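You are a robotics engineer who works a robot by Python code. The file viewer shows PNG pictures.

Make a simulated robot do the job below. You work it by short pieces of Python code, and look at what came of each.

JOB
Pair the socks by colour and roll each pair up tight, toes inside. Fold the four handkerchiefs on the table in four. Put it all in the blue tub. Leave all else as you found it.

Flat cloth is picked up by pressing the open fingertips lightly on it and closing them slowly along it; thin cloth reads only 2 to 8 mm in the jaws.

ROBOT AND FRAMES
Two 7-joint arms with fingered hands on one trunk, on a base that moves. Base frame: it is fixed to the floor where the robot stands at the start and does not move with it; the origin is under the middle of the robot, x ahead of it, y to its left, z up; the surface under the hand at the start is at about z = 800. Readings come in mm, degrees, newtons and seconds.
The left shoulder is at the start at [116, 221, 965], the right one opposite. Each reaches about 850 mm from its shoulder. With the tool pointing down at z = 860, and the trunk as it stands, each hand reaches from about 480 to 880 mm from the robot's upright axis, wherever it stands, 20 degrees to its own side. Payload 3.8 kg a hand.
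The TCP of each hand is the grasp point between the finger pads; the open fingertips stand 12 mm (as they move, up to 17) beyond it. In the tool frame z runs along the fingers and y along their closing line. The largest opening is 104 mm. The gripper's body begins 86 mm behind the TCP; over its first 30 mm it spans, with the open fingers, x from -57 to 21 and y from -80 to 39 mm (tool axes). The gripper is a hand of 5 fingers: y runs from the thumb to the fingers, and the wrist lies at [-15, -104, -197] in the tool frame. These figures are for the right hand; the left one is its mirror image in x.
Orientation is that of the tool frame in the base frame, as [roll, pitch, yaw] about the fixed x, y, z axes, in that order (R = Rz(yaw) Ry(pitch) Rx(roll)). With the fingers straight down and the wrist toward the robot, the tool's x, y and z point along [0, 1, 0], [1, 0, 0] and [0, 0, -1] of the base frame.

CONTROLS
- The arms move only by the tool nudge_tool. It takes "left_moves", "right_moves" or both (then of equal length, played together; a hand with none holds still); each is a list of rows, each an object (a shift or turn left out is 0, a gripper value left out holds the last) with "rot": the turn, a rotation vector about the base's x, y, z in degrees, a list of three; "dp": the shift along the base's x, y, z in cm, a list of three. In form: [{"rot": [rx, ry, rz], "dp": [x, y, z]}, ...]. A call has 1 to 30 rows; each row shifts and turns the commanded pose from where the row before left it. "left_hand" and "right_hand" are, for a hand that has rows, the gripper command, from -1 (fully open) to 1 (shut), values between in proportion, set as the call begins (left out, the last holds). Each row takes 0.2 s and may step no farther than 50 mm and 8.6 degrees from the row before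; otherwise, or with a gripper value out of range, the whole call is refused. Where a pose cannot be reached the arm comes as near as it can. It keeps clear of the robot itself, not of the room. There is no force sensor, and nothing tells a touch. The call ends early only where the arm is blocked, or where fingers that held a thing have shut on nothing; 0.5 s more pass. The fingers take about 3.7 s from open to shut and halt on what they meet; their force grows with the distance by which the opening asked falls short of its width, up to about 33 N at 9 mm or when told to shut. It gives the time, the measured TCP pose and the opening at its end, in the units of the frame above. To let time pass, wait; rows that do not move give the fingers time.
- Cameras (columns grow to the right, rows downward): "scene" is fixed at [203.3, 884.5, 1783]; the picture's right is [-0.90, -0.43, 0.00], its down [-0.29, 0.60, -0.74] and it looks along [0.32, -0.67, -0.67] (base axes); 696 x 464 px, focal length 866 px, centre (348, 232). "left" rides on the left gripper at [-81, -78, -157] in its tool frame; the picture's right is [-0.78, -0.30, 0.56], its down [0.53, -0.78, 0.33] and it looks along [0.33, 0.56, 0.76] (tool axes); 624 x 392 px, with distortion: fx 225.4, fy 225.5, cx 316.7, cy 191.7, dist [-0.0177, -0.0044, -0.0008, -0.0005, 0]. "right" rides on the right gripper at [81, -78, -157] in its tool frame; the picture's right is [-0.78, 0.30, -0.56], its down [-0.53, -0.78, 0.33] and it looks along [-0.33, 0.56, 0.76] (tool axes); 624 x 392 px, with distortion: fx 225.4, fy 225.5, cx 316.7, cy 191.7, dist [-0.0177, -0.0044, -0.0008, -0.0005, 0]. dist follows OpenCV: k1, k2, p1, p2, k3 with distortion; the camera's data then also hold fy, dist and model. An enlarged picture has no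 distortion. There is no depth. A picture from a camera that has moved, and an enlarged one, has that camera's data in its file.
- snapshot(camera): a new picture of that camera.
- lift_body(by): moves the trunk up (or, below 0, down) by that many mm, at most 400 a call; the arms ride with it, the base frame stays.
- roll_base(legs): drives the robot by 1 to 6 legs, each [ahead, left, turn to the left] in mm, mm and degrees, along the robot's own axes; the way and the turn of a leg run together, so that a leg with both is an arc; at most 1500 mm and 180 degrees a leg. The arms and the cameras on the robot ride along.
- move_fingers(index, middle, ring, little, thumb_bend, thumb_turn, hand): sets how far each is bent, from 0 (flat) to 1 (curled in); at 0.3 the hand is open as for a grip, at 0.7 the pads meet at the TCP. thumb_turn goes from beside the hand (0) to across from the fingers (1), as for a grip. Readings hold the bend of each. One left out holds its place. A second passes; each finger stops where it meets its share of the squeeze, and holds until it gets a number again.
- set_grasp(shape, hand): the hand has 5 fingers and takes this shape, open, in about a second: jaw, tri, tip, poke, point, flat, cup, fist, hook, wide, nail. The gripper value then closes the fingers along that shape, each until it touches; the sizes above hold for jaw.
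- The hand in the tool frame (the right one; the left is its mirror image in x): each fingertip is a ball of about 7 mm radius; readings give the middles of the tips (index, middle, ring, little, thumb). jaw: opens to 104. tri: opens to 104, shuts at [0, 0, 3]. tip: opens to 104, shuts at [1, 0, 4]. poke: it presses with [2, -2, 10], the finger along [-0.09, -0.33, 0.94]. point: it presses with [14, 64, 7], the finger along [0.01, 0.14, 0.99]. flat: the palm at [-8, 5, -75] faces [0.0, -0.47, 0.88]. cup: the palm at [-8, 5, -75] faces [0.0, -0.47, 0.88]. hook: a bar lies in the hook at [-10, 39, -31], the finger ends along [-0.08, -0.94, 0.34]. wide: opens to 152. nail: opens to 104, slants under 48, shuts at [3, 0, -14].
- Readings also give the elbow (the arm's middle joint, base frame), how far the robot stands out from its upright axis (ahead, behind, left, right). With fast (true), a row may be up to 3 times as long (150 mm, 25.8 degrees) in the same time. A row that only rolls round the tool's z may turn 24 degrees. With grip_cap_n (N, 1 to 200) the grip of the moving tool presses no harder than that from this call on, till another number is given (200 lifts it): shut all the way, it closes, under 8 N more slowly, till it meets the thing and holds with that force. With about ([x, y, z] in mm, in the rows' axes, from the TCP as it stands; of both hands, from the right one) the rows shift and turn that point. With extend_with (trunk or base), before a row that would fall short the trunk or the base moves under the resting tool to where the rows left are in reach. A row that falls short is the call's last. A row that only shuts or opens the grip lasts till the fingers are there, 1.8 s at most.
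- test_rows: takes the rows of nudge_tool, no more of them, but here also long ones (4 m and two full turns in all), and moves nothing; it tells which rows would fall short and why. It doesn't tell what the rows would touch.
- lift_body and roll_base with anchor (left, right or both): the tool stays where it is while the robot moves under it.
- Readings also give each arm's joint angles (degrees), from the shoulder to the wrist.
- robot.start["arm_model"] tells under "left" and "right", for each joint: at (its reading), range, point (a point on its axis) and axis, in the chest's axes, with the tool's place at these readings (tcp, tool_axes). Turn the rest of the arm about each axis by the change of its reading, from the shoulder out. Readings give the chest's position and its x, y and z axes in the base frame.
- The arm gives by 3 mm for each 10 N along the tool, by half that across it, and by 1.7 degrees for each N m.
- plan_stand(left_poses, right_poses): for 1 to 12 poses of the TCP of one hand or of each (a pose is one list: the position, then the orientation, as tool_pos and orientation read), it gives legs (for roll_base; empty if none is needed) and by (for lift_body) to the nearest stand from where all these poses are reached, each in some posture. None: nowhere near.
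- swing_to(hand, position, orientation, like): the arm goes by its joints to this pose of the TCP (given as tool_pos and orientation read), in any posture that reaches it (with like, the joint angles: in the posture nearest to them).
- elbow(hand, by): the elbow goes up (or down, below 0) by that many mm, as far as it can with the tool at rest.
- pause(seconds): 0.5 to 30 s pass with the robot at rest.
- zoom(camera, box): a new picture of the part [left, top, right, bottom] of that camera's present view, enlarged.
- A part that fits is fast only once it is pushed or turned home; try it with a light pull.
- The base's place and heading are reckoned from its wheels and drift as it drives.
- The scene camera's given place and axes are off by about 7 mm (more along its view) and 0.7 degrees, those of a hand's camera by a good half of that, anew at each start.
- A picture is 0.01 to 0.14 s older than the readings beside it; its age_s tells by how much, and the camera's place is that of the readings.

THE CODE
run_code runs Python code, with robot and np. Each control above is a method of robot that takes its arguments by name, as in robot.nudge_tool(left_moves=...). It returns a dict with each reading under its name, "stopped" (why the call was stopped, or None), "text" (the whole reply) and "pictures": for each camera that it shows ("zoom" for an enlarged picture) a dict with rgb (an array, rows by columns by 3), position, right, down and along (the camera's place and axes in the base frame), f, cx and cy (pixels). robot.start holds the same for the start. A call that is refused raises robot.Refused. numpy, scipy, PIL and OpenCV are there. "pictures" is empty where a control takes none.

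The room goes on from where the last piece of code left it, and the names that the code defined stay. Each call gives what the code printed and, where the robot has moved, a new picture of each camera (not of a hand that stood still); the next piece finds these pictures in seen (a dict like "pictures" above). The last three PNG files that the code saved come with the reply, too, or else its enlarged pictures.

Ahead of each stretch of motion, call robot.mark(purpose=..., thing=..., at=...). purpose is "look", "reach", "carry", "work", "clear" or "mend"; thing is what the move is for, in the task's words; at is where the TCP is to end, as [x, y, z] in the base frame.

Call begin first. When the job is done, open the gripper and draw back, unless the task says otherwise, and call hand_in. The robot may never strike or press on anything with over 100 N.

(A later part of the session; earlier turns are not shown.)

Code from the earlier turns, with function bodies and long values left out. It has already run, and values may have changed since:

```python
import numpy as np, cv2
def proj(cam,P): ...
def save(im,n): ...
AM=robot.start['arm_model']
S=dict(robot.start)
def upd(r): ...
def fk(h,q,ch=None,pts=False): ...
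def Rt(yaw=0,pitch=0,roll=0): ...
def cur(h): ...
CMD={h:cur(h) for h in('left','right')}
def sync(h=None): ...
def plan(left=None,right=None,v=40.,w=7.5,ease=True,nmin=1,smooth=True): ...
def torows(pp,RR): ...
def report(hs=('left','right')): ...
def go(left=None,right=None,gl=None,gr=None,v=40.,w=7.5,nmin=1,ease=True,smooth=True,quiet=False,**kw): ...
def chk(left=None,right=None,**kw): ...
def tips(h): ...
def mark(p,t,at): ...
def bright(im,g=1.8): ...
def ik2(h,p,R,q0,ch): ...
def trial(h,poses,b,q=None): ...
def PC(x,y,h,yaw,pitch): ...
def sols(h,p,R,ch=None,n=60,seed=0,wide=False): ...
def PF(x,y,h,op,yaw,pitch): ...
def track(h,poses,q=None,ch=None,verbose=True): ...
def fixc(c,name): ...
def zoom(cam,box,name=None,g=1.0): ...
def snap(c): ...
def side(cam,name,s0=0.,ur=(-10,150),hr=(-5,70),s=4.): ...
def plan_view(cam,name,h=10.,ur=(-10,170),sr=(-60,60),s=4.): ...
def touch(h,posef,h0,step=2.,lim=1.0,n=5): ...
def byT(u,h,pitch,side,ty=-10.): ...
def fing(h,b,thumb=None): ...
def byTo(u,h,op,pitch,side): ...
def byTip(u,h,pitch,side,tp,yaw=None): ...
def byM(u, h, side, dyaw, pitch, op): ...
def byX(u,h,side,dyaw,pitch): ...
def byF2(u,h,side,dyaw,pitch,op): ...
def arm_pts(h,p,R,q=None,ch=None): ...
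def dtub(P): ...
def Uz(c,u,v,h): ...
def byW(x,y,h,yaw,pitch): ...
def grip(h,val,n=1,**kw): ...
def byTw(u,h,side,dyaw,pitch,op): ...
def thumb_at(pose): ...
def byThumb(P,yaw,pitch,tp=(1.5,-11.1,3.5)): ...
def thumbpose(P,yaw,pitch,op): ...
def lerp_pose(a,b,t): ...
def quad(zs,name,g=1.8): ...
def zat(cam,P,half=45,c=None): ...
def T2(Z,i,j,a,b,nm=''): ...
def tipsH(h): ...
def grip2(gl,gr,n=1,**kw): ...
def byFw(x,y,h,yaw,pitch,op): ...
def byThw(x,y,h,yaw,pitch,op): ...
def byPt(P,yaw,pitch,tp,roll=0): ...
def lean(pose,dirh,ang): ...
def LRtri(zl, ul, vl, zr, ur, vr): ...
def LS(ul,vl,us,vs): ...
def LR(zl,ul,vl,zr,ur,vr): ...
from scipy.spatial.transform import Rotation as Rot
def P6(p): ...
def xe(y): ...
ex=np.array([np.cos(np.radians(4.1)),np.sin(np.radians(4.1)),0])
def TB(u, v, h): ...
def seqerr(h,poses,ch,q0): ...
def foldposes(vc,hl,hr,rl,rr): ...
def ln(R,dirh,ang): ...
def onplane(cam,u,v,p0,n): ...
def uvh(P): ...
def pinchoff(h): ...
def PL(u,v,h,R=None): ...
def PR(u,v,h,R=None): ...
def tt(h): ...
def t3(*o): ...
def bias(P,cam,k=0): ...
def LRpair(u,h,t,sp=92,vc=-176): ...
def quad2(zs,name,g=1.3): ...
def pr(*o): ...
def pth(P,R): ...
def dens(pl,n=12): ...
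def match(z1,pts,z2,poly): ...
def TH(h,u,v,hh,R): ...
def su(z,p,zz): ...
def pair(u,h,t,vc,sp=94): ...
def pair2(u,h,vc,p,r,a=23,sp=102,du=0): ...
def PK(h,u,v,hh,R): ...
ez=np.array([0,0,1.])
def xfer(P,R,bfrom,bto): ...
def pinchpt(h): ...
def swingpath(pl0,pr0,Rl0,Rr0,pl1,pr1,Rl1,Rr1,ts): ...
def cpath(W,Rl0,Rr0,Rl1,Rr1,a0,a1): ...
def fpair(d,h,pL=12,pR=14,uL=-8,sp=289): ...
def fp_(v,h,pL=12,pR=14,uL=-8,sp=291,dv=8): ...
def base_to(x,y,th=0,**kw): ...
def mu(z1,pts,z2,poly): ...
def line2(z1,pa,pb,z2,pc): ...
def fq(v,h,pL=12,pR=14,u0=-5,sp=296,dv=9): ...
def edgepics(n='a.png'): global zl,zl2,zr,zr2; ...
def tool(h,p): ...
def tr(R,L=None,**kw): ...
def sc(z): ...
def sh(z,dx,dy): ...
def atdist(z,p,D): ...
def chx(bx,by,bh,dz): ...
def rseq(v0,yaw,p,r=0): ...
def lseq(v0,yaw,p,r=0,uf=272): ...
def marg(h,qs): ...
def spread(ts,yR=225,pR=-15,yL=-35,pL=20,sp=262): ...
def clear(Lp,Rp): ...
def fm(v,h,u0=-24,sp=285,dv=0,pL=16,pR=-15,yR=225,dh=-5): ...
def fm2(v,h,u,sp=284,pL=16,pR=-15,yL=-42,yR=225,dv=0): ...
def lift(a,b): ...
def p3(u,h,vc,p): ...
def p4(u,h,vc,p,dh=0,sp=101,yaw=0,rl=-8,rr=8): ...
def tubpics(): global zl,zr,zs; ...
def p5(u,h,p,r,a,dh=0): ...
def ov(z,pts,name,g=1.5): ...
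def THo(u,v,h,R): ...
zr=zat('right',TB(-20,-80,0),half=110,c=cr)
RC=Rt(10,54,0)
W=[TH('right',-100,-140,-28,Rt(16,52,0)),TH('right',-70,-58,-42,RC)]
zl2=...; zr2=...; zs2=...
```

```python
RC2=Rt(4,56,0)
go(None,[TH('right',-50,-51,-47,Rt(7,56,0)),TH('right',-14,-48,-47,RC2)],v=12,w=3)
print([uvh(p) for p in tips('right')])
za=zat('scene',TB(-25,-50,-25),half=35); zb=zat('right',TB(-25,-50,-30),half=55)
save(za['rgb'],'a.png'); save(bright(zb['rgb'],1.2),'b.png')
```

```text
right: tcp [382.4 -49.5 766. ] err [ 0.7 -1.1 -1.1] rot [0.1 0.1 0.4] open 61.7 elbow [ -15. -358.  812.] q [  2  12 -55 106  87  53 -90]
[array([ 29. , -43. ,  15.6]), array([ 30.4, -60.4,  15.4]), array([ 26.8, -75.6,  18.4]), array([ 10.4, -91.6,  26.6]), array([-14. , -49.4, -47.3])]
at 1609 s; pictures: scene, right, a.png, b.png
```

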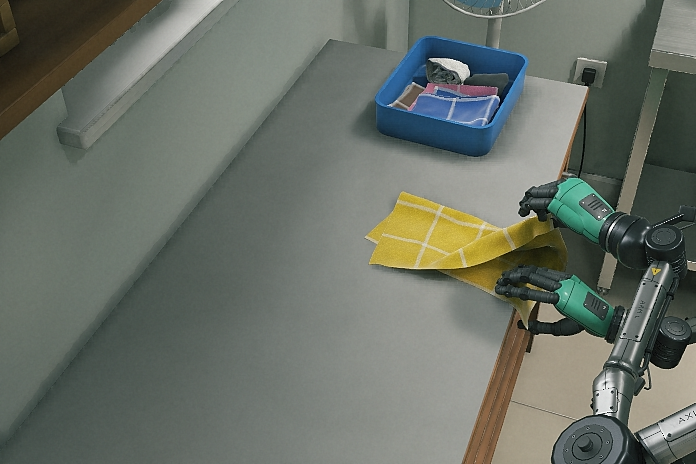

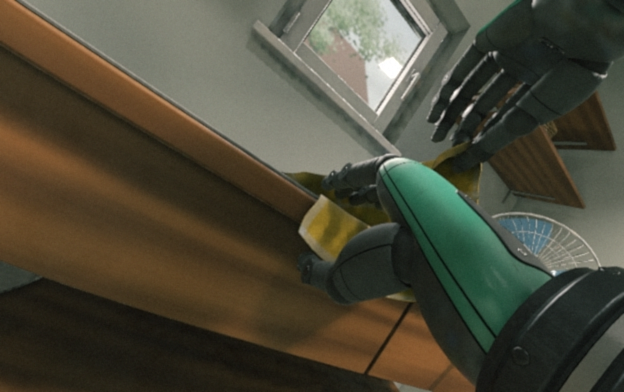

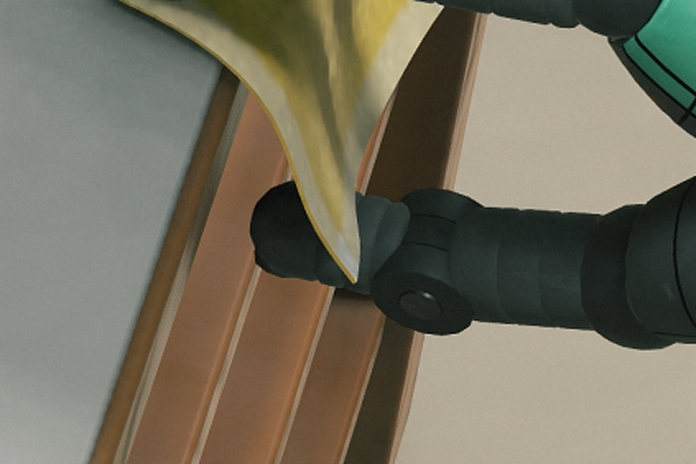

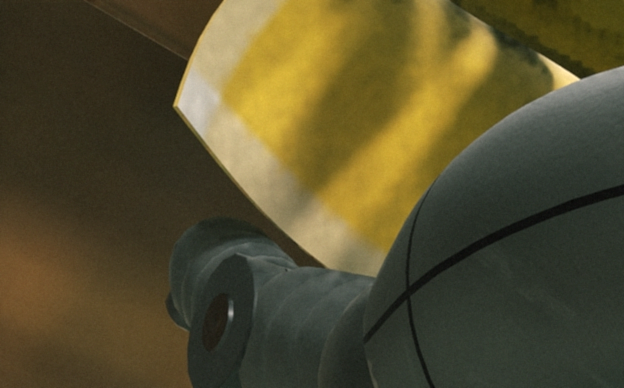

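```python
RC3=Rt(4,58,0)
go(None,[TH('right',-15,-48,-40,RC2),TH('right',-20,-48,-29,RC2),TH('right',-27,-49,-18,RC3)],v=7,w=3)
print([uvh(p) for p in tips('right')])
za=zat('scene',TB(-25,-50,-12),half=35); zb=zat('right',TB(-27,-48,-12),half=55)
save(za['rgb'],'a.png'); save(bright(zb['rgb'],1.2),'b.png')
```

```text
right: tcp [368.7 -51.4 795.6] err [ 0.5 -1.  -0.7] rot [0.1 0.1 0.4] open 61.7 elbow [ -26. -364.  814.] q [  0  13 -56 111  86  54 -92]
[array([ 13.6, -43.9,  46.4]), array([ 14.9, -61.3,  46.3]), array([ 11.3, -76.5,  49.2]), array([ -5.5, -92.5,  56.7]), array([-27.2, -50.3, -18. ])]
at 1611 s; pictures: scene, right, a.png, b.png
```

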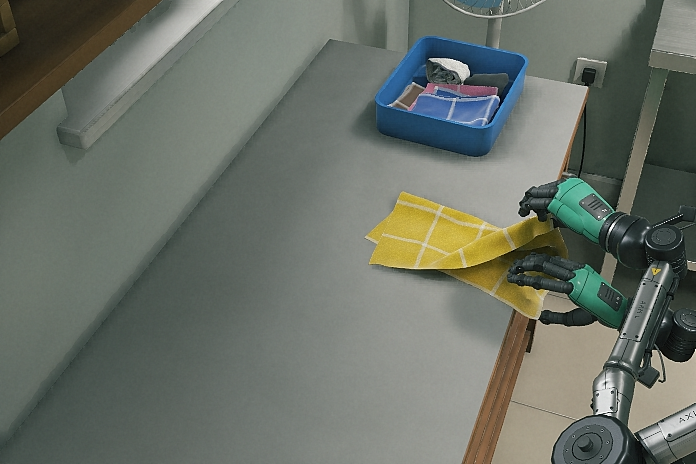

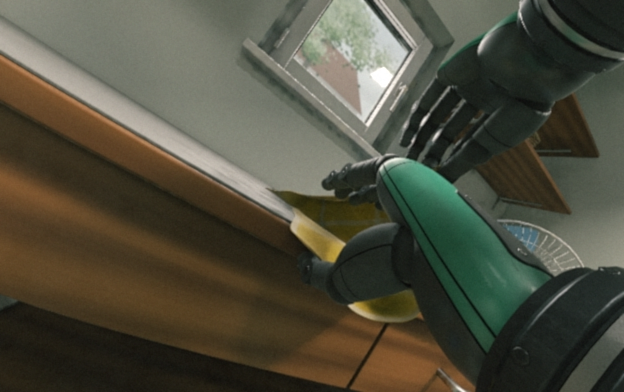

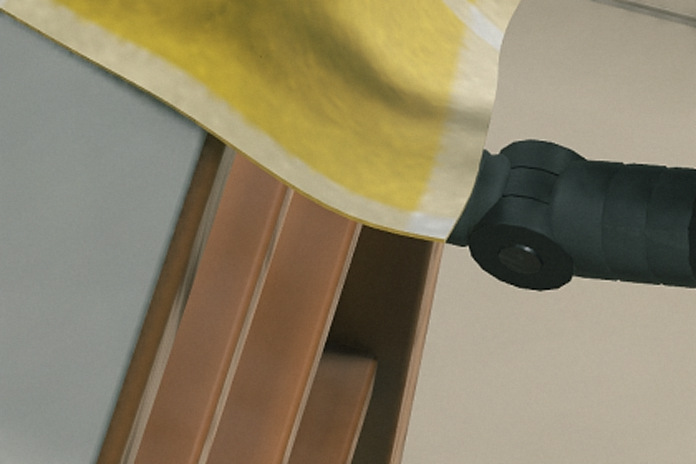

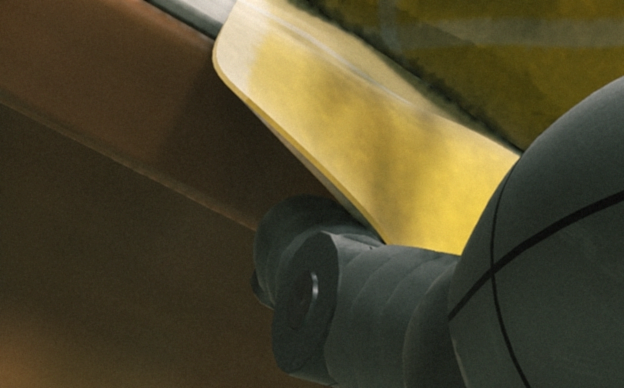

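```python
upd(robot.move_fingers(hand='right',index=.76,middle=.76,thumb_bend=.71))
upd(robot.pause(seconds=0.6))
print(S['right_bend'],S['right_opening'],np.round(tt('right')),[uvh(p) for p in tips('right')])
oR=pinchoff('right'); print(oR)
za=zat('scene',TB(-25,-50,-5),half=35); zb=zat('right',TB(-25,-48,-5),half=55)
save(za['rgb'],'a.png'); save(bright(zb['rgb'],1.2),'b.png')
```

```text
[0.63, 0.65, 0.3, 0.3, 0.72, 1.0] 4.0 [[  6.  14.   6.]
 [-11.  17.  -0.]
 [-27.  60.  -0.]
 [-43.  57. -19.]
 [  0.  -6.   1.]] [array([ -7.2, -44. ,   6.9]), array([-11. , -61.1,  13.5]), array([ 11.5, -76.5,  49.2]), array([ -5.3, -92.5,  56.7]), array([-22. , -49.8,  -6.7])]
[3.05 4.1  3.75]
at 1613 s; pictures: scene, right, a.png, b.png
```

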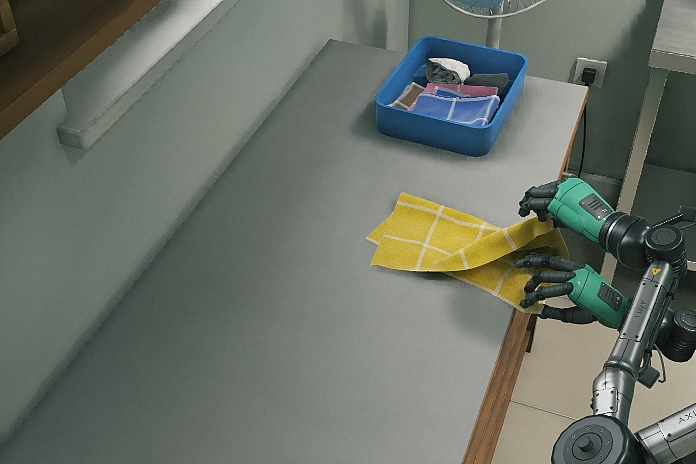

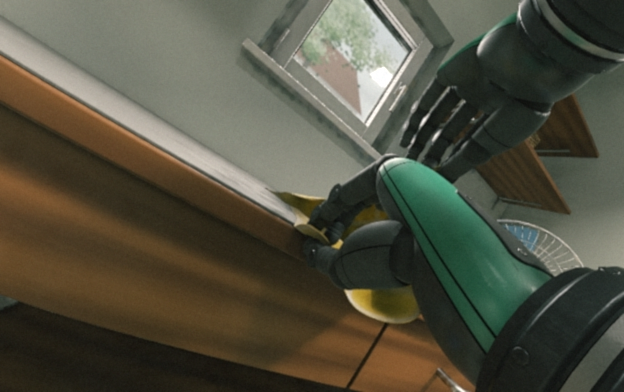

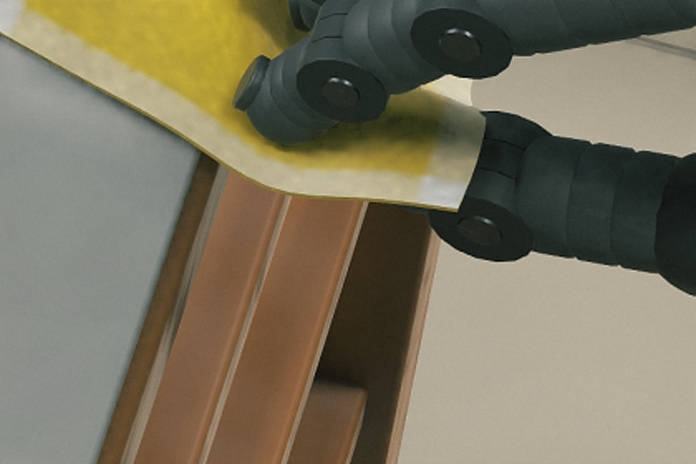

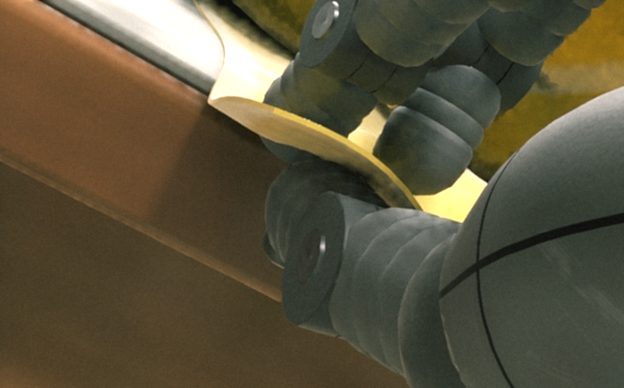

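```python
P,R=CMD['right']
go(None,[(P-6*ex+4*ez,R)],v=4)
upd(robot.move_fingers(hand='right',index=.76,middle=.76,thumb_bend=.71))
print(S['right_bend'],S['right_opening'],np.round(tt('right')),[uvh(p) for p in tips('right')])
oR=pinchoff('right'); print(oR)
za=zat('scene',TB(-25,-50,-0),half=35); zb=zat('right',TB(-28,-48,0),half=55)
save(za['rgb'],'a.png'); save(bright(zb['rgb'],1.2),'b.png')
```

```text
right: tcp [362.8 -52.5 799.9] err [ 0.6 -1.7 -0.4] rot [0.1 0.1 0.3] open 0.0 elbow [ -28. -367.  815.] q [  0  13 -56 113  86  54 -93]
[0.72, 0.75, 0.3, 0.3, 0.7, 1.0] 0.0 [[  6.   2.   2.]
 [-11.  -2.  -6.]
 [-27.  60.  -0.]
 [-43.  57. -19.]
 [  0. -10.   4.]] [array([-23.6, -44.2,   3.6]), array([-32.1, -61.7,   4.1]), array([  5.3, -77. ,  53.3]), array([-11.4, -93. ,  60.8]), array([-27.6, -50.2,  -8. ])]
[ 3.2 -3.9  3. ]
at 1616 s; pictures: scene, right, a.png, b.png
```

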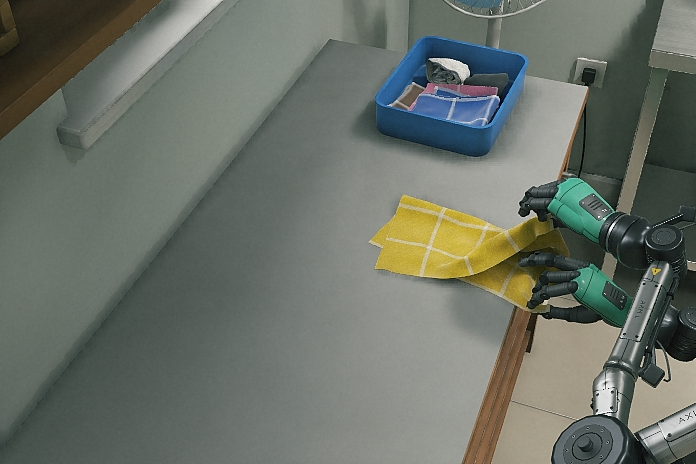

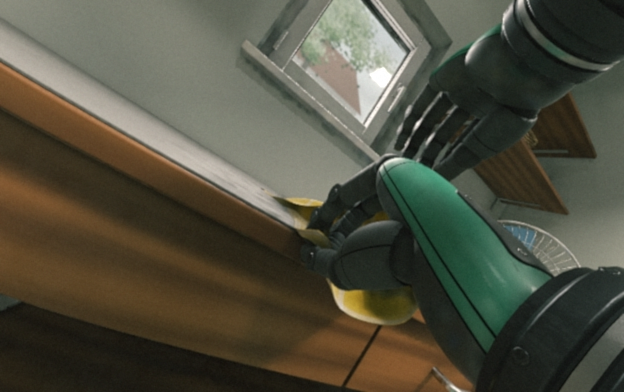

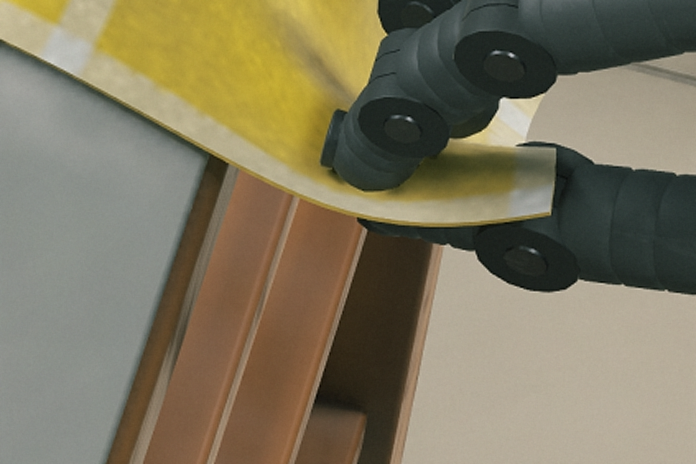

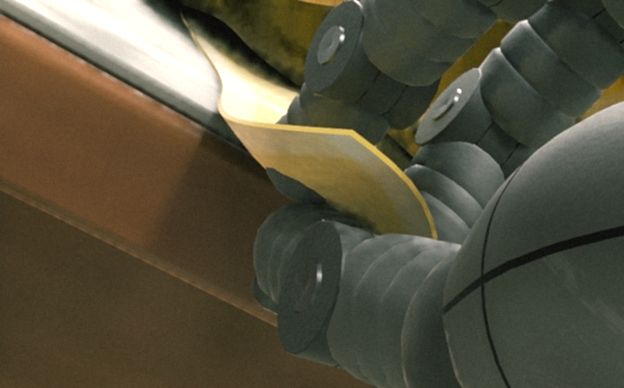

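```python
print(uvh(pinchpt('left')),uvh(pinchpt('right')))
def fy(v,h,u=-24,sp=276,pL=16,pR=8,yL=-45,yR=55,dv=0,dh=10,rR=0):
    return PL(u+sp,v+dv,h+dh,Rt(yL,pL,0)),PR(u,v,h,Rt(yR,pR,rR))
LIFT=[(PL(25,-132,150,Rt(-25,39,0)),PR(-32,-52,30,Rt(14,52,0))),
      (PL(90,-110,225,Rt(-31,32,0)),PR(-36,-52,120,Rt(30,40,0))),
      (PL(165,-70,300,Rt(-38,24,0)),PR(-34,-42,240,Rt(45,24,0))),
      fy(-15,335,sp=255)]
FOLD=[fy(-10,310),fy(-24,296),fy(-84,276),fy(-138,229),fy(-188,176),fy(-220,132),fy(-174,120,-20),fy(-138,92,-16,dh=8,dv=3),fy(-108,64,-12,dh=6,dv=6),fy(-83,38,-8,dh=3,dv=9),fy(-70,22,-7,dh=0,dv=10)]
A=LIFT+FOLD
for k in (2,3,4,7,10,15):
    print(k,tr([a[1] for a in A[:k]],[a[0] for a in A[:k]],v=30,w=5))
print([clear(*a).min() for a in A])
```

```text
[  -5.6 -138.6  106.4] [-25.6 -47.2  -2.2]
2 right hand would fall short: row 8 (row 8: joint 4, 5 at its end (1 is at the shoulder); short by 7.0 mm and 1.0 degrees; the last pose is in reach with the trunk moved by 50.0 mm; with extend_with th
3 right hand would fall short: row 7, 8, 9, 10, 11, 12 (row 7: joint 4, 5 at its end (1 is at the shoulder); short by 6.0 mm and 1.0 degrees; another posture of the arm reaches the last pose; with exten
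4 right hand would fall short: row 7, 8, 9, 10, 11, 12, 13, 14, 15, 16 (row 7: joint 4, 5 at its end (1 is at the shoulder); short by 5.0 mm and 1.0 degrees; another posture of the arm reaches the last 
7 right hand would fall short: row 7, 8, 9, 10, 11, 12, 13, 14, 15, 16, 20 (row 7: joint 4, 5 at its end (1 is at the shoulder); short by 5.0 mm and 1.0 degrees; another posture of the arm reaches the l
10 right hand would fall short: row 7, 8, 9, 10, 11, 12, 13, 14, 15 (row 7: joint 4, 5 at its end (1 is at the shoulder); short by 10.0 mm and 2.0 degrees; another posture of the arm reaches the last pos
15 right hand would fall short: row 6, 7, 8, 9, 10, 11, 12, 13, 14, 15, 16, 17, 18, 19, 20, 21, 22, 23, 24, 25, 26, 27, 28, 29, 30 (row 6: joint 4, 5 at its end (1 is at the shoulder); short by 10.0 mm a
[np.int64(154), np.int64(134), np.int64(129), np.int64(150), np.int64(168), np.int64(168), np.int64(168), np.int64(168), np.int64(168), np.int64(168), np.int64(168), np.int64(169), np.int64(170), np.int64(171), np.int64(170)]
at 1616 s; pictures: scene
```

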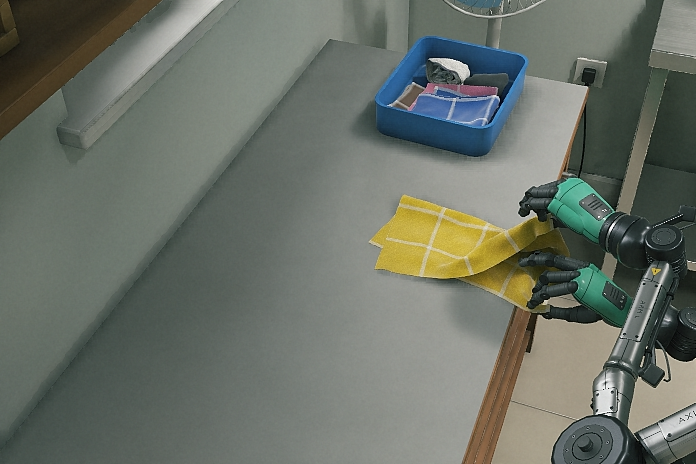

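```python
for k in S:
    if 'chest' in k: print(k,S[k])
L1=[(PL(15,-134,140,Rt(-24,40,0)),PR(-32,-52,18,Rt(20,57,0))),
    (PL(50,-122,165,Rt(-28,36,0)),PR(-34,-56,45,Rt(42,56,0))),
    (PL(85,-105,180,Rt(-32,31,0)),PR(-34,-56,80,Rt(58,48,0))),
    (PL(115,-90,185,Rt(-35,27,0)),PR(-32,-52,125,Rt(58,32,0)))]
for k in (2,3,4): print(k,tr([a[1] for a in L1[:k]],[a[0] for a in L1[:k]],v=25,w=5))
print([clear(*a).min() for a in L1])
t=robot.test_rows(right_moves=torows(*plan(None,[a[1] for a in L1],v=25,w=5)['right'])); print(t['text']); print(t.keys())
```

```text
chest position [-34.5, -102.0, 1109.7]
chest axes [[0.9809, 0.0287, -0.1925], [-0.0292, 0.9996, 0.0], [0.1924, 0.0056, 0.9813]]
2 every row is in reach
3 every row is in reach
4 every row is in reach
[np.int64(153), np.int64(160), np.int64(151), np.int64(105)]
every row is in reach
right fingertips at the last pose, as now bent (base frame): [[358.0, -50.0, 927.0], [368.0, -66.0, 930.0], [411.0, -27.0, 957.0], [418.0, -46.0, 972.0], [358.0, -61.0, 917.0]]
dict_keys(['stopped', 'text', 'every row is in reach', 'right fingertips at the last pose, as now bent (base frame)', 'pictures'])
at 1616 s; pictures: scene
```

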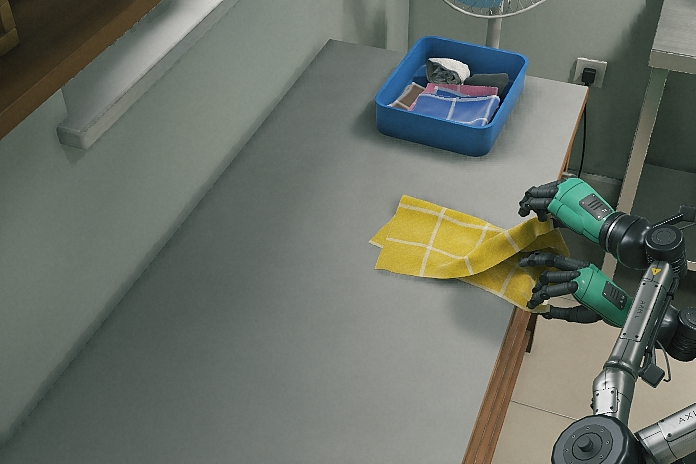

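```python
L1[2]=(PL(100,-105,180,Rt(-33,30,0)),L1[2][1]); L1[3]=(PL(160,-80,185,Rt(-38,24,0)),PR(-32,-48,130,Rt(58,32,0)))
print([clear(*a).min() for a in L1])
qL=np.array(S['left_joint angles']); qR=np.array([-20,20,-30,120,-20,-30,20.])
for b in [(-59.6,-100.1,1.8),(-20,-115,1.8),(-5,-129,2)]:
  for dz in (100,150,200):
    ch=chx(*b,dz)
    A=[fy(-15,335,sp=255)]+FOLD
    eL,ql=seqerr('left',[a[0] for a in A],ch,qL); eR,qr=seqerr('right',[a[1] for a in A],ch,qR)
    print(b,dz,'L',np.round(eL).astype(int),'R',np.round(eR).astype(int))
print(np.round(ql[-1]),np.round(qr[-1]),np.round(qr[0]),AM['right']['range'])
```

```text
[np.int64(153), np.int64(160), np.int64(154), np.int64(130)]
(-59.6, -100.1, 1.8) 100 L [ 0  0  0  0  0  0 11  3  2  5 11 15] R [0 0 0 0 0 0 0 0 0 0 0 0]
(-59.6, -100.1, 1.8) 150 L [ 0  0  0  0  0 15 33 25 26 31 38 44] R [0 0 0 0 0 0 0 0 0 0 0 0]
(-59.6, -100.1, 1.8) 200 L [ 0  0  0  0  3 24 45 38 40 47 57 64] R [0 0 0 0 0 0 0 0 0 0 0 0]
(-20, -115, 1.8) 100 L [0 0 0 0 0 0 0 0 0 0 0 0] R [0 0 0 0 0 0 0 0 0 0 0 0]
(-20, -115, 1.8) 150 L [ 0  0  0  0  0  0  0  0  0  0  8 13] R [0 0 0 0 0 0 0 0 0 0 0 0]
(-20, -115, 1.8) 200 L [ 0  0  0  0  0  0 11  5  8 16 26 33] R [0 0 0 0 0 0 0 0 0 0 0 0]
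(-5, -129, 2) 100 L [0 0 0 0 0 0 0 0 0 0 0 0] R [0 0 0 0 0 0 0 0 0 0 0 0]
(-5, -129, 2) 150 L [0 0 0 0 0 0 0 0 0 0 0 3] R [0 0 0 0 0 0 0 0 0 0 0 0]
(-5, -129, 2) 200 L [ 0  0  0  0  0  0  0  0  0  4 15 22] R [0 0 0 0 0 0 0 0 0 0 0 0]
[ 55.   0. -48.  11. 108. -30. -85.] [ 29.  29. -69.  95.  29. -36.  12.] [ 46.  15. -51. 121.  40. -87.  21.] [[-66.0, 170.0], [-23.0, 147.0], [-147.0, 147.0], [2.0, 144.0], [-164.0, 164.0], [-115.0, 115.0], [-172.0, 172.0]]
at 1616 s; pictures: none, as the robot has not moved
```

```python
L1[2]=(L1[2][0],PR(-44,-52,80,Rt(58,48,0))); L1[3]=(PL(150,-70,190,Rt(-38,24,0)),PR(-52,-40,140,Rt(58,30,0)))
print([clear(*a).min() for a in L1])
mark('work','yellow handkerchief',fy(-15,335)[1][0])
if chk([a[0] for a in L1],[a[1] for a in L1],v=22,w=5):
    go([a[0] for a in L1],[a[1] for a in L1],v=22,w=5)
    print(S['left_opening'],S['right_opening'])
    save(zat('scene',TB(80,-80,80),half=170)['rgb'],'a.png')
```

```text
[np.int64(153), np.int64(160), np.int64(153), np.int64(129)]
16 rows: every row is in reach
left fingertips at the last pose, as now bent (base frame): [[541.0, -65.0, 991.0], [547.0, -49.0, 994.0], [574.0, -48.0, 996.0], [580.0, -34.0, 1007.0], [538.0, -55.0, 981.0]]
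right fingertips at the last pose, as now bent (base frame): [[337.0, -39.0, 942.0], [347.0, -55.0, 945.0], [390.0, -16.0, 970.0], [398.0, -34.0, 986.0], [337.0, -51.0, 932.0]]
left: tcp [544.7 -60.1 989.7] err [-0.  -0.4 -0. ] rot [-0.3 -0.3  0.2] open 0.0 elbow [ 215.  314. 1062.] q [ 88  45 -71 106  60 -45  27]
right: tcp [340.7 -45.3 940.8] err [ 0.8 -1.5 -0.7] rot [ 0.2  0.3 -0.2] open 0.0 elbow [ 207. -464. 1269.] q [ 147   34 -142  140  163   30  -46]
0.0 0.0
at 1620 s; pictures: scene, right, left, a.png
```

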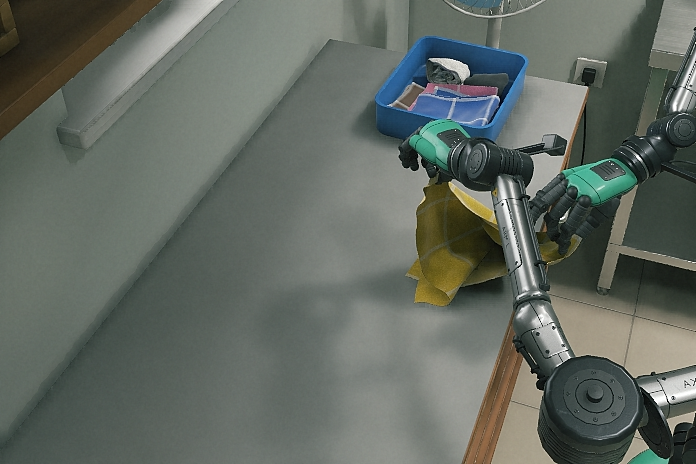

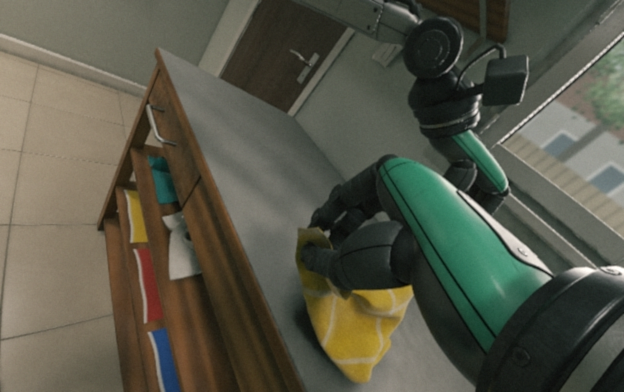

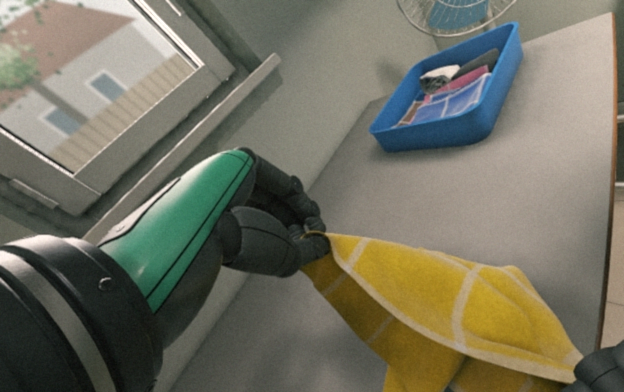

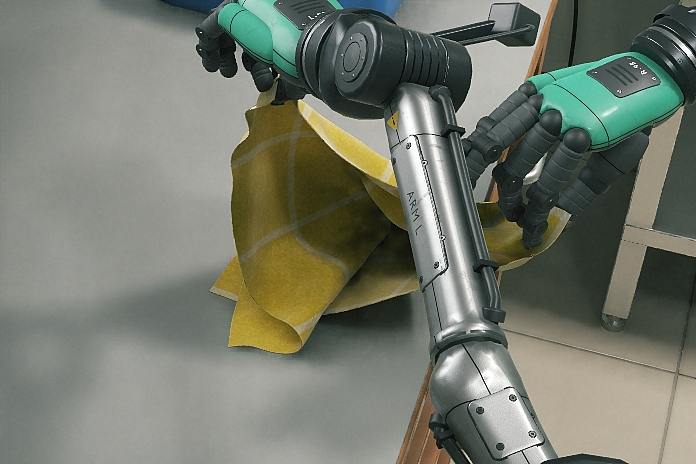

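```python
ch0=(np.array(S['chest position']),np.array(S['chest axes']).T)
qR=np.array(S['right_joint angles'])
print(fk('right',qR,ch0)[0],S['right_tool_pos'])
print({k:AM['right'][k] for k in AM['right']})
```

```text
[340.07814018 -45.36688638 940.52102691] [340.7, -45.3, 940.8]
{'at': [130.83, 47.07, -69.87, 96.8, -101.42, 98.03, -133.25], 'range': [[-66.0, 170.0], [-23.0, 147.0], [-147.0, 147.0], [2.0, 144.0], [-164.0, 164.0], [-115.0, 115.0], [-172.0, 172.0]], 'point': [[39.6, -152.1, 0.1], [39.6, -221.1, 0.1], [84.7, -285.3, 39.2], [198.7, -416.1, 151.2], [239.2, -359.6, 235.3], [290.9, -198.6, 380.7], [338.0, -198.7, 352.3]], 'axis': [[0.0, -1.0, 0.0], [0.6541, 0.0, -0.7564], [0.5152, -0.7322, 0.4455], [-0.8048, -0.2344, 0.5454], [0.2319, 0.7216, 0.6523], [-0.3762, 0.6849, -0.624], [0.8559, -0.001, -0.5172]], 'slides': [False, False, False, False, False, False, False], 'tcp': [461.3, -183.9, 236.5], 'tool_axes': [[0.0007, 1.0, -0.0008], [0.9281, -0.0003, 0.3723], [0.3723, -0.001, -0.9281]]}
at 1620 s; pictures: none, as the robot has not moved
```

```python
from scipy.optimize import least_squares
def sweep(h,P,R,q0,ch,step=-12,n=18):
    q=q0.copy(); out=[]
    def ikq(q,Et):
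        def f(x):
            pp,RR,pt=fk(h,x,ch,True)
            return np.r_[pp-P,200*Rot.from_matrix(RR@R.T).as_rotvec(),0.05*(pt[3]-Et),0.002*(x-q)]
        return least_squares(f,q,max_nfev=60).x
    q=ikq(q,fk(h,q,ch,True)[2][3])
    for i in range(n):
        pp,RR,pt=fk(h,q,ch,True); out.append((q.copy(),pt[3].copy()))
        ax=pt[5]-pt[1]; ax/=np.linalg.norm(ax)
        Et=pt[1]+Rot.from_rotvec(ax*np.radians(step)).apply(pt[3]-pt[1]); q=ikq(q,Et)
    return out
P,R=cur('right')
for st in(12,-12):
    print(st)
    for q,E in sweep('right',P,R,qR,ch0,st,14 if st>0 else 14): print(np.round(q).astype(int),np.round(E).astype(int))
```

```text
12
[ 147   34 -142  140  163   29  -46] [ 206 -463 1269]
[ 137   42 -133  140  177   28  -68] [ 213 -497 1222]
[ 124   50 -121  140  192   28  -91] [ 214 -522 1169]
[ 106   54 -104  140  204   32 -111] [ 211 -536 1113]
[  86   55  -85  140  212   37 -128] [ 202 -539 1056]
[  67   52  -67  140  217   43 -141] [ 189 -531  999]
[  51   46  -53  140  220   50 -153] [ 171 -512  947]
[  40   38  -42  140  221   57 -163] [ 150 -484  901]
[  31   29  -34  140  220   64 -173] [ 127 -446  863]
[  24   19  -29  140  218   70 -182] [ 102 -402  835]
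[  19    9  -25  140  215   77 -191] [  77 -352  818]
[  14   -2  -22  140  211   82 -200] [  53 -299  813]
[  10  -13  -20  140  206   88 -209] [  30 -246  819]
[   6  -24  -19  140  201   92 -219] [  10 -195  838]
-12
[ 147   34 -142  140  163   29  -46] [ 206 -463 1269]
[ 155   24 -148  140  152   33  -27] [ 195 -422 1308]
[ 161   14 -153  140  145   39  -11] [ 179 -374 1337]
[ 166    3 -157  140  141   45    1] [ 159 -323 1355]
[ 170   -7 -159  140  140   52   12] [ 136 -269 1362]
[ 174  -18 -161  140  140   59   22] [ 112 -217 1357]
[ 179  -30 -162  140  141   66   31] [  87 -167 1340]
[ 183  -41 -162  140  143   73   40] [  62 -123 1312]
[ 189  -52 -161  140  146   79   49] [  39  -85 1274]
[ 196  -63 -157  140  151   84   59] [  18  -56 1228]
[ 212  -73 -145  140  155   89   68] [   0  -38 1176]
[ 253  -80 -107  140  161   93   78] [ -13  -30 1120]
[315 -77 -49 140 167  96  88] [ -22  -33 1062]
[340 -68 -28 140 174  98  99] [ -26  -47 1006]
at 1620 s; pictures: none, as the robot has not moved
```

```python
def show(P,R,ch,q0,n=12,st=-12):
    q,e=ik2('right',P,R,q0,ch)
    o=sweep('right',P,R,q,ch,st,n)
    print(' e',round(e),' | '.join(f"{int(E[2])}:{int(q[4])},{int(q[5])}" for q,E in o),'j4',int(o[0][0][3]))
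qn=np.array([20,15,-30,125,20,-60,20.])
for name,pose,ch in [('now',cur('right'),ch0),
   ('p15',PR(-40,-40,150,Rt(58,15,0)),ch0),('p8 h190',PR(-30,-30,190,Rt(58,8,0)),ch0),('p0 h225',PR(-30,-30,225,Rt(58,0,0)),ch0),
   ('y75 p20',PR(-40,-40,150,Rt(75,20,0)),ch0),('y80 p10',PR(-40,-40,150,Rt(80,10,0)),ch0),
   ('far y60 p20',PR(20,0,170,Rt(60,20,0)),ch0),
   ('hang',fy(-15,335)[1],chx(-5,-129,2,110))]:
    print(name); show(*pose,ch,qn,14)
```

```text
now
 e 0 852:39,-65 | 887:40,-58 | 931:40,-51 | 981:38,-45 | 1036:34,-38 | 1094:27,-33 | 1151:16,-29 | 1205:2,-27 | 1254:-12,-28 | 1296:-24,-31 | 1328:-32,-37 | 1350:-37,-43 | 1361:-39,-49 | 1359:-40,-56 j4 140
p15
 e 0 909:47,-81 | 951:52,-73 | 1000:55,-64 | 1053:58,-56 | 1109:60,-47 | 1165:61,-38 | 1218:59,-29 | 1266:52,-20 | 1308:33,-13 | 1340:-9,-10 | 1362:-43,-15 | 1373:-56,-23 | 1373:-60,-32 | 1361:-61,-41 j4 131
p8 h190
 e 0 982:58,-85 | 1027:64,-76 | 1077:70,-67 | 1129:75,-57 | 1182:80,-47 | 1232:85,-37 | 1277:92,-28 | 1317:101,-18 | 1348:125,-8 | 1369:211,-6 | 1380:252,-14 | 1380:264,-24 | 1370:271,-34 | 1349:277,-44 j4 123
p0 h225
 e 0 1055:72,-87 | 1101:79,-78 | 1149:86,-69 | 1197:93,-59 | 1243:101,-50 | 1286:111,-40 | 1322:124,-32 | 1351:144,-25 | 1372:171,-21 | 1383:202,-23 | 1384:225,-28 | 1374:242,-36 | 1355:253,-45 | 1328:262,-54 j4 114
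y75 p20
 e 0 891:63,-76 | 928:68,-67 | 972:73,-57 | 1022:78,-47 | 1076:82,-37 | 1131:87,-27 | 1184:94,-17 | 1234:112,-7 | 1277:228,-4 | 1313:261,-13 | 1340:270,-24 | 1357:275,-34 | 1363:280,-44 | 1357:284,-54 j4 126
y80 p10
 e 0 933:70,-81 | 974:76,-72 | 1020:82,-62 | 1071:89,-52 | 1123:96,-43 | 1175:105,-33 | 1224:119,-24 | 1269:143,-16 | 1306:185,-14 | 1335:223,-18 | 1354:244,-26 | 1363:256,-35 | 1360:265,-45 | 1347:272,-55 j4 119
far y60 p20
 e 0 907:46,-76 | 942:51,-69 | 983:55,-61 | 1030:59,-53 | 1081:62,-45 | 1133:64,-36 | 1184:64,-27 | 1232:61,-18 | 1274:46,-10 | 1309:-6,-7 | 1335:-50,-12 | 1352:-62,-20 | 1358:-64,-29 | 1353:-63,-37 j4 117
hang
 e 0 1140:59,-86 | 1187:65,-77 | 1236:70,-68 | 1287:76,-59 | 1337:82,-49 | 1383:88,-39 | 1423:95,-29 | 1456:106,-20 | 1481:129,-11 | 1496:193,-7 | 1500:241,-14 | 1494:258,-23 | 1478:267,-33 | 1452:274,-43 j4 120
at 1620 s; pictures: none, as the robot has not moved
```

```python
L2=[(PL(168,-64,196,Rt(-40,21,0)),PR(-47,-40,144,Rt(69,21,0))),(PL(185,-58,200,Rt(-42,18,0)),PR(-42,-40,150,Rt(78,12,0)))]
print([clear(*a).min() for a in L2])
if chk([a[0] for a in L2],[a[1] for a in L2],v=15,w=4):
    go([a[0] for a in L2],[a[1] for a in L2],v=15,w=4)
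    print(S['left_opening'],S['right_opening'])
```

```text
[np.int64(128), np.int64(126)]
8 rows: every row is in reach
left fingertips at the last pose, as now bent (base frame): [[575.0, -50.0, 1000.0], [581.0, -35.0, 1004.0], [610.0, -36.0, 1004.0], [618.0, -24.0, 1016.0], [572.0, -40.0, 991.0]]
right fingertips at the last pose, as now bent (base frame): [[346.0, -39.0, 949.0], [360.0, -48.0, 955.0], [389.0, 9.0, 962.0], [403.0, 0.0, 980.0], [349.0, -50.0, 944.0]]
left: tcp [579.1 -45.9 998.2] err [ 0.2 -0.2 -1.1] rot [ 0.  -0.4  0.2] open 0.0 elbow [ 235.  291. 1076.] q [ 92  40 -70  92  76 -49   8]
right: tcp [350.6 -41.9 950.2] err [ 0.6 -1.4 -0.5] rot [ 0.1  0.1 -0.1] open 0.0 elbow [ 211. -449. 1275.] q [ 147   31 -134  122  148  -12  -34]
0.0 0.0
at 1623 s; pictures: scene, right, left
```

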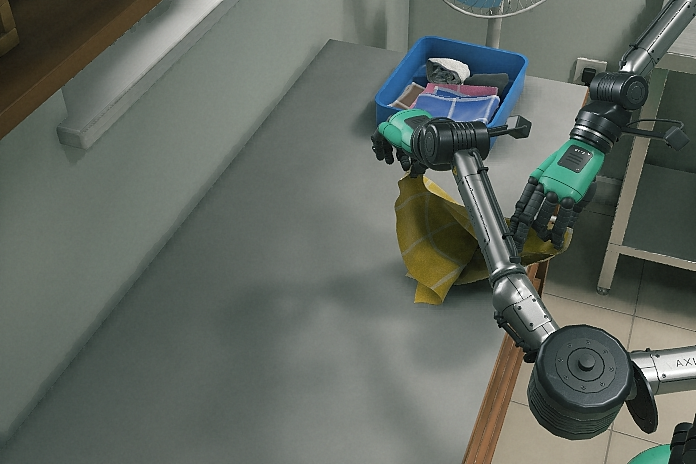

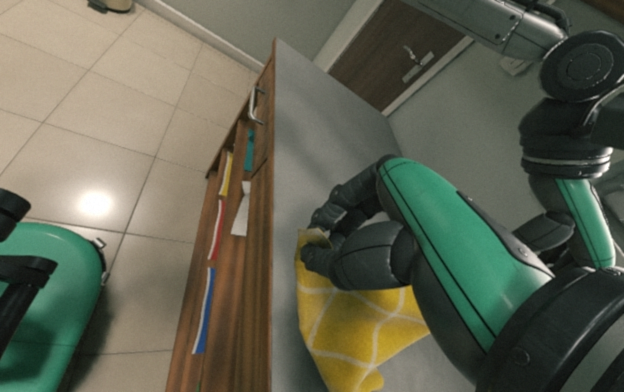

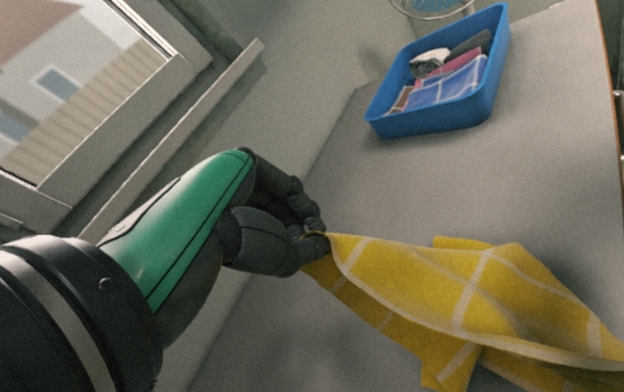

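```python
r=upd(robot.elbow(hand='right',by=-190)); print(r['stopped']); sync(); report()
if S['right_joint angles'][5]<0:
    r=upd(robot.lift_body(by=110)); print(r['stopped']); sync(); report()
    base_to(-5,-129,2); sync(); report()
    print(S['robot x, y, heading'],S['chest position'],uvh(pinchpt('left')),uvh(pinchpt('right')),S['left_opening'],S['right_opening'])
```

```text
None
left: tcp [579.5 -46.1 997.9] err [0. 0. 0.] rot [0. 0. 0.] open 0.0 elbow [ 235.  291. 1075.] q [ 92  40 -70  92  76 -49   8]
right: tcp [351.4 -43.  949.6] err [0. 0. 0.] rot [0. 0. 0.] open 0.0 elbow [ 244. -500. 1086.] q [ 96  45 -81 122  89 -47   1]
None
left: tcp [ 580.   -45.8 1106.4] err [0. 0. 0.] rot [0. 0. 0.] open 0.0 elbow [ 217.  237. 1131.] q [ 70  26 -47  81  65 -61  -4]
right: tcp [ 351.6  -41.7 1058.6] err [0. 0. 0.] rot [0. 0. 0.] open 0.0 elbow [ 210. -468. 1118.] q [ 66  36 -58 115  80 -62  -7]
base [-5.8, -132.6, 1.7] None
left: tcp [ 635.7  -72.8 1106.3] err [0. 0. 0.] rot [0. 0. 0.] open 0.0 elbow [ 270.  209. 1131.] q [ 71  26 -47  81  65 -61  -4]
right: tcp [ 406.7  -70.2 1059.1] err [0. 0. 0.] rot [0. 0. 0.] open 0.0 elbow [ 266. -497. 1118.] q [ 66  36 -58 115  80 -62  -7]
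[-5.8, -132.6, 1.7] [-13.2, -133.9, 1223.1] [239.7 -89.1 307. ] [ 12.5 -73.5 258.3] 0.0 0.0
at 1629 s; pictures: scene, right, left
```

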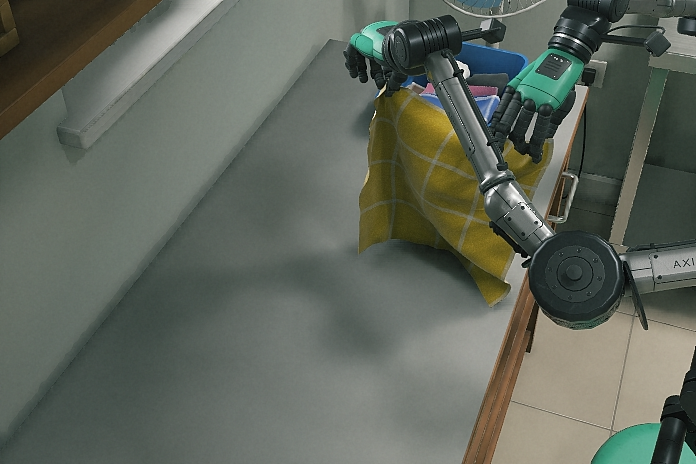

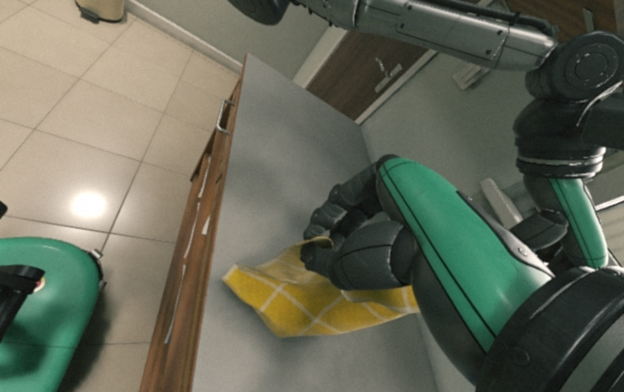

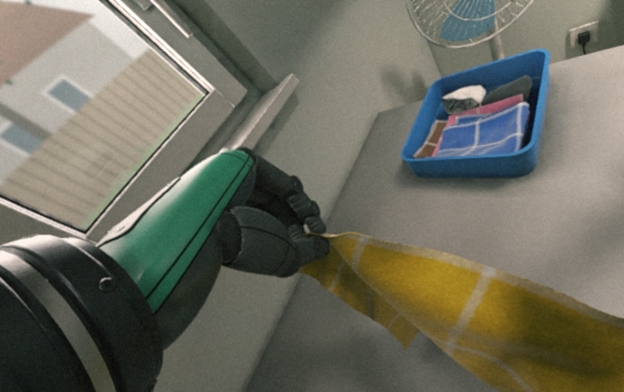

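```python
def fy(v,h,u=-24,sp=276,pL=14,pR=8,yL=-50,yR=68,dv=0,dh=10,rR=0):
    return PL(u+sp,v+dv,h+dh,Rt(yL,pL,0)),PR(u,v,h,Rt(yR,pR,rR))
H0=fy(-12,325,sp=266)
FOLD=[fy(-10,310),fy(-24,296),fy(-84,276),fy(-138,229),fy(-188,176),fy(-220,132),fy(-174,120,-20),fy(-138,92,-16,dh=8,dv=3),fy(-108,64,-12,dh=6,dv=6),fy(-83,38,-8,dh=3,dv=9),fy(-70,22,-7,dh=0,dv=10)]
A=[H0]+FOLD
chk([a[0] for a in A],[a[1] for a in A],v=30,w=5)
print([clear(*a).min() for a in A])
if chk([H0[0]],[H0[1]],v=18,w=4):
    go([H0[0]],[H0[1]],v=18,w=4); upd(robot.pause(seconds=1.0))
    cs=snap('scene'); save(zat('scene',TB(115,-12,170),half=175,c=cs)['rgb'],'a.png')
    print(S['left_opening'],S['right_opening'])
```

```text
22 rows: every row is in reach
left fingertips at the last pose, as now bent (base frame): [[656.0, -46.0, 824.0], [665.0, -32.0, 828.0], [693.0, -37.0, 827.0], [704.0, -27.0, 839.0], [655.0, -35.0, 816.0]]
right fingertips at the last pose, as now bent (base frame): [[381.0, -64.0, 822.0], [395.0, -76.0, 829.0], [433.0, -24.0, 831.0], [446.0, -34.0, 850.0], [383.0, -77.0, 818.0]]
[np.int64(163), np.int64(171), np.int64(171), np.int64(171), np.int64(171), np.int64(171), np.int64(171), np.int64(171), np.int64(172), np.int64(173), np.int64(174), np.int64(174)]
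7 rows: every row is in reach
left fingertips at the last pose, as now bent (base frame): [[625.0, 0.0, 1137.0], [634.0, 14.0, 1141.0], [662.0, 9.0, 1140.0], [673.0, 19.0, 1152.0], [624.0, 11.0, 1129.0]]
right fingertips at the last pose, as now bent (base frame): [[360.0, -7.0, 1126.0], [373.0, -19.0, 1132.0], [411.0, 33.0, 1135.0], [425.0, 23.0, 1153.0], [361.0, -20.0, 1121.0]]
left: tcp [ 629.1    4.5 1135.1] err [-3.3  0.9  1.2] rot [ 0.1 -0.1 -0.4] open 0.0 elbow [ 267.  228. 1156.] q [ 75  30 -41  72  79 -72 -24]
right: tcp [ 365.6  -10.2 1126.2] err [-0.8  1.5  0.7] rot [-0.2 -0.1 -0. ] open 0.0 elbow [ 309. -432. 1162.] q [ 79  23 -61 116  70 -75  22]
0.0 0.0
at 1635 s; pictures: scene, right, left, a.png
```

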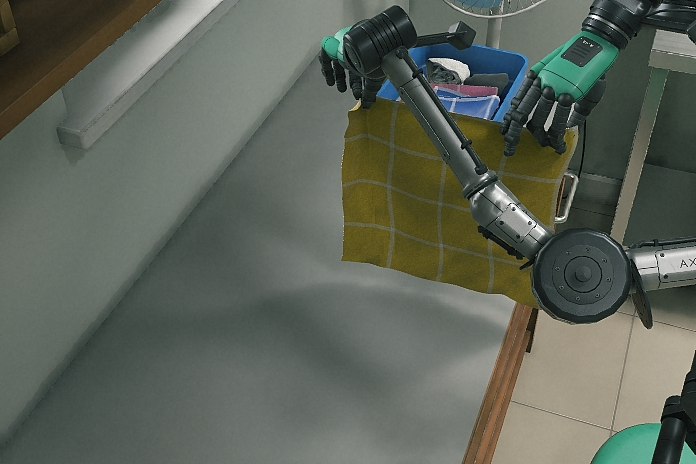

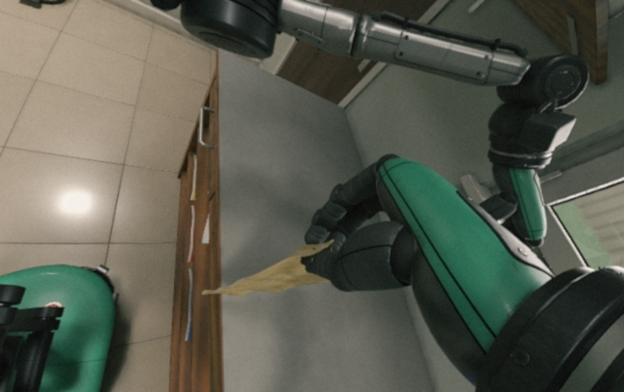

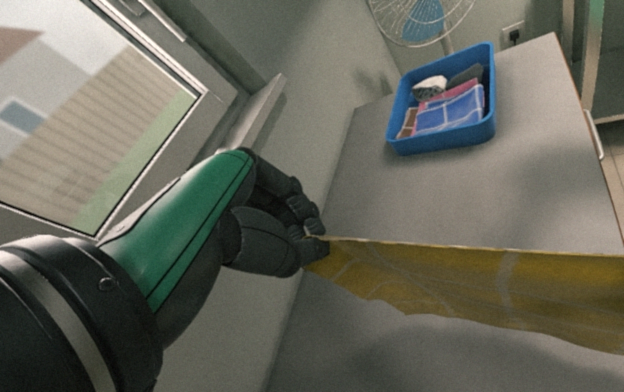

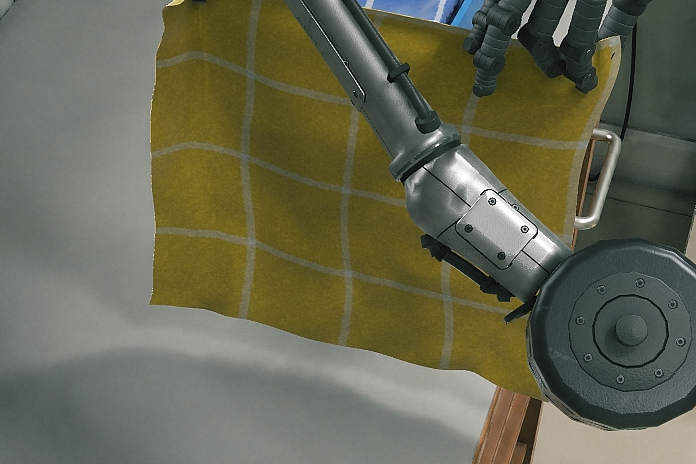

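```python
zl=zoom('left',[290,180,624,390]); zr=zoom('right',[170,200,370,326]); zs=zoom('scene',[320,200,560,360])
save(bright(zl['rgb'],1.6),'a.png'); save(bright(zr['rgb'],1.3),'b.png'); save(bright(zs['rgb'],1.3),'c.png')
print(uvh(pinchpt('left')),uvh(pinchpt('right')))
```

```text
[239.  -10.7 336.3] [-24.9 -10.9 325.9]
at 1635 s; pictures: a.png, b.png, c.png
```

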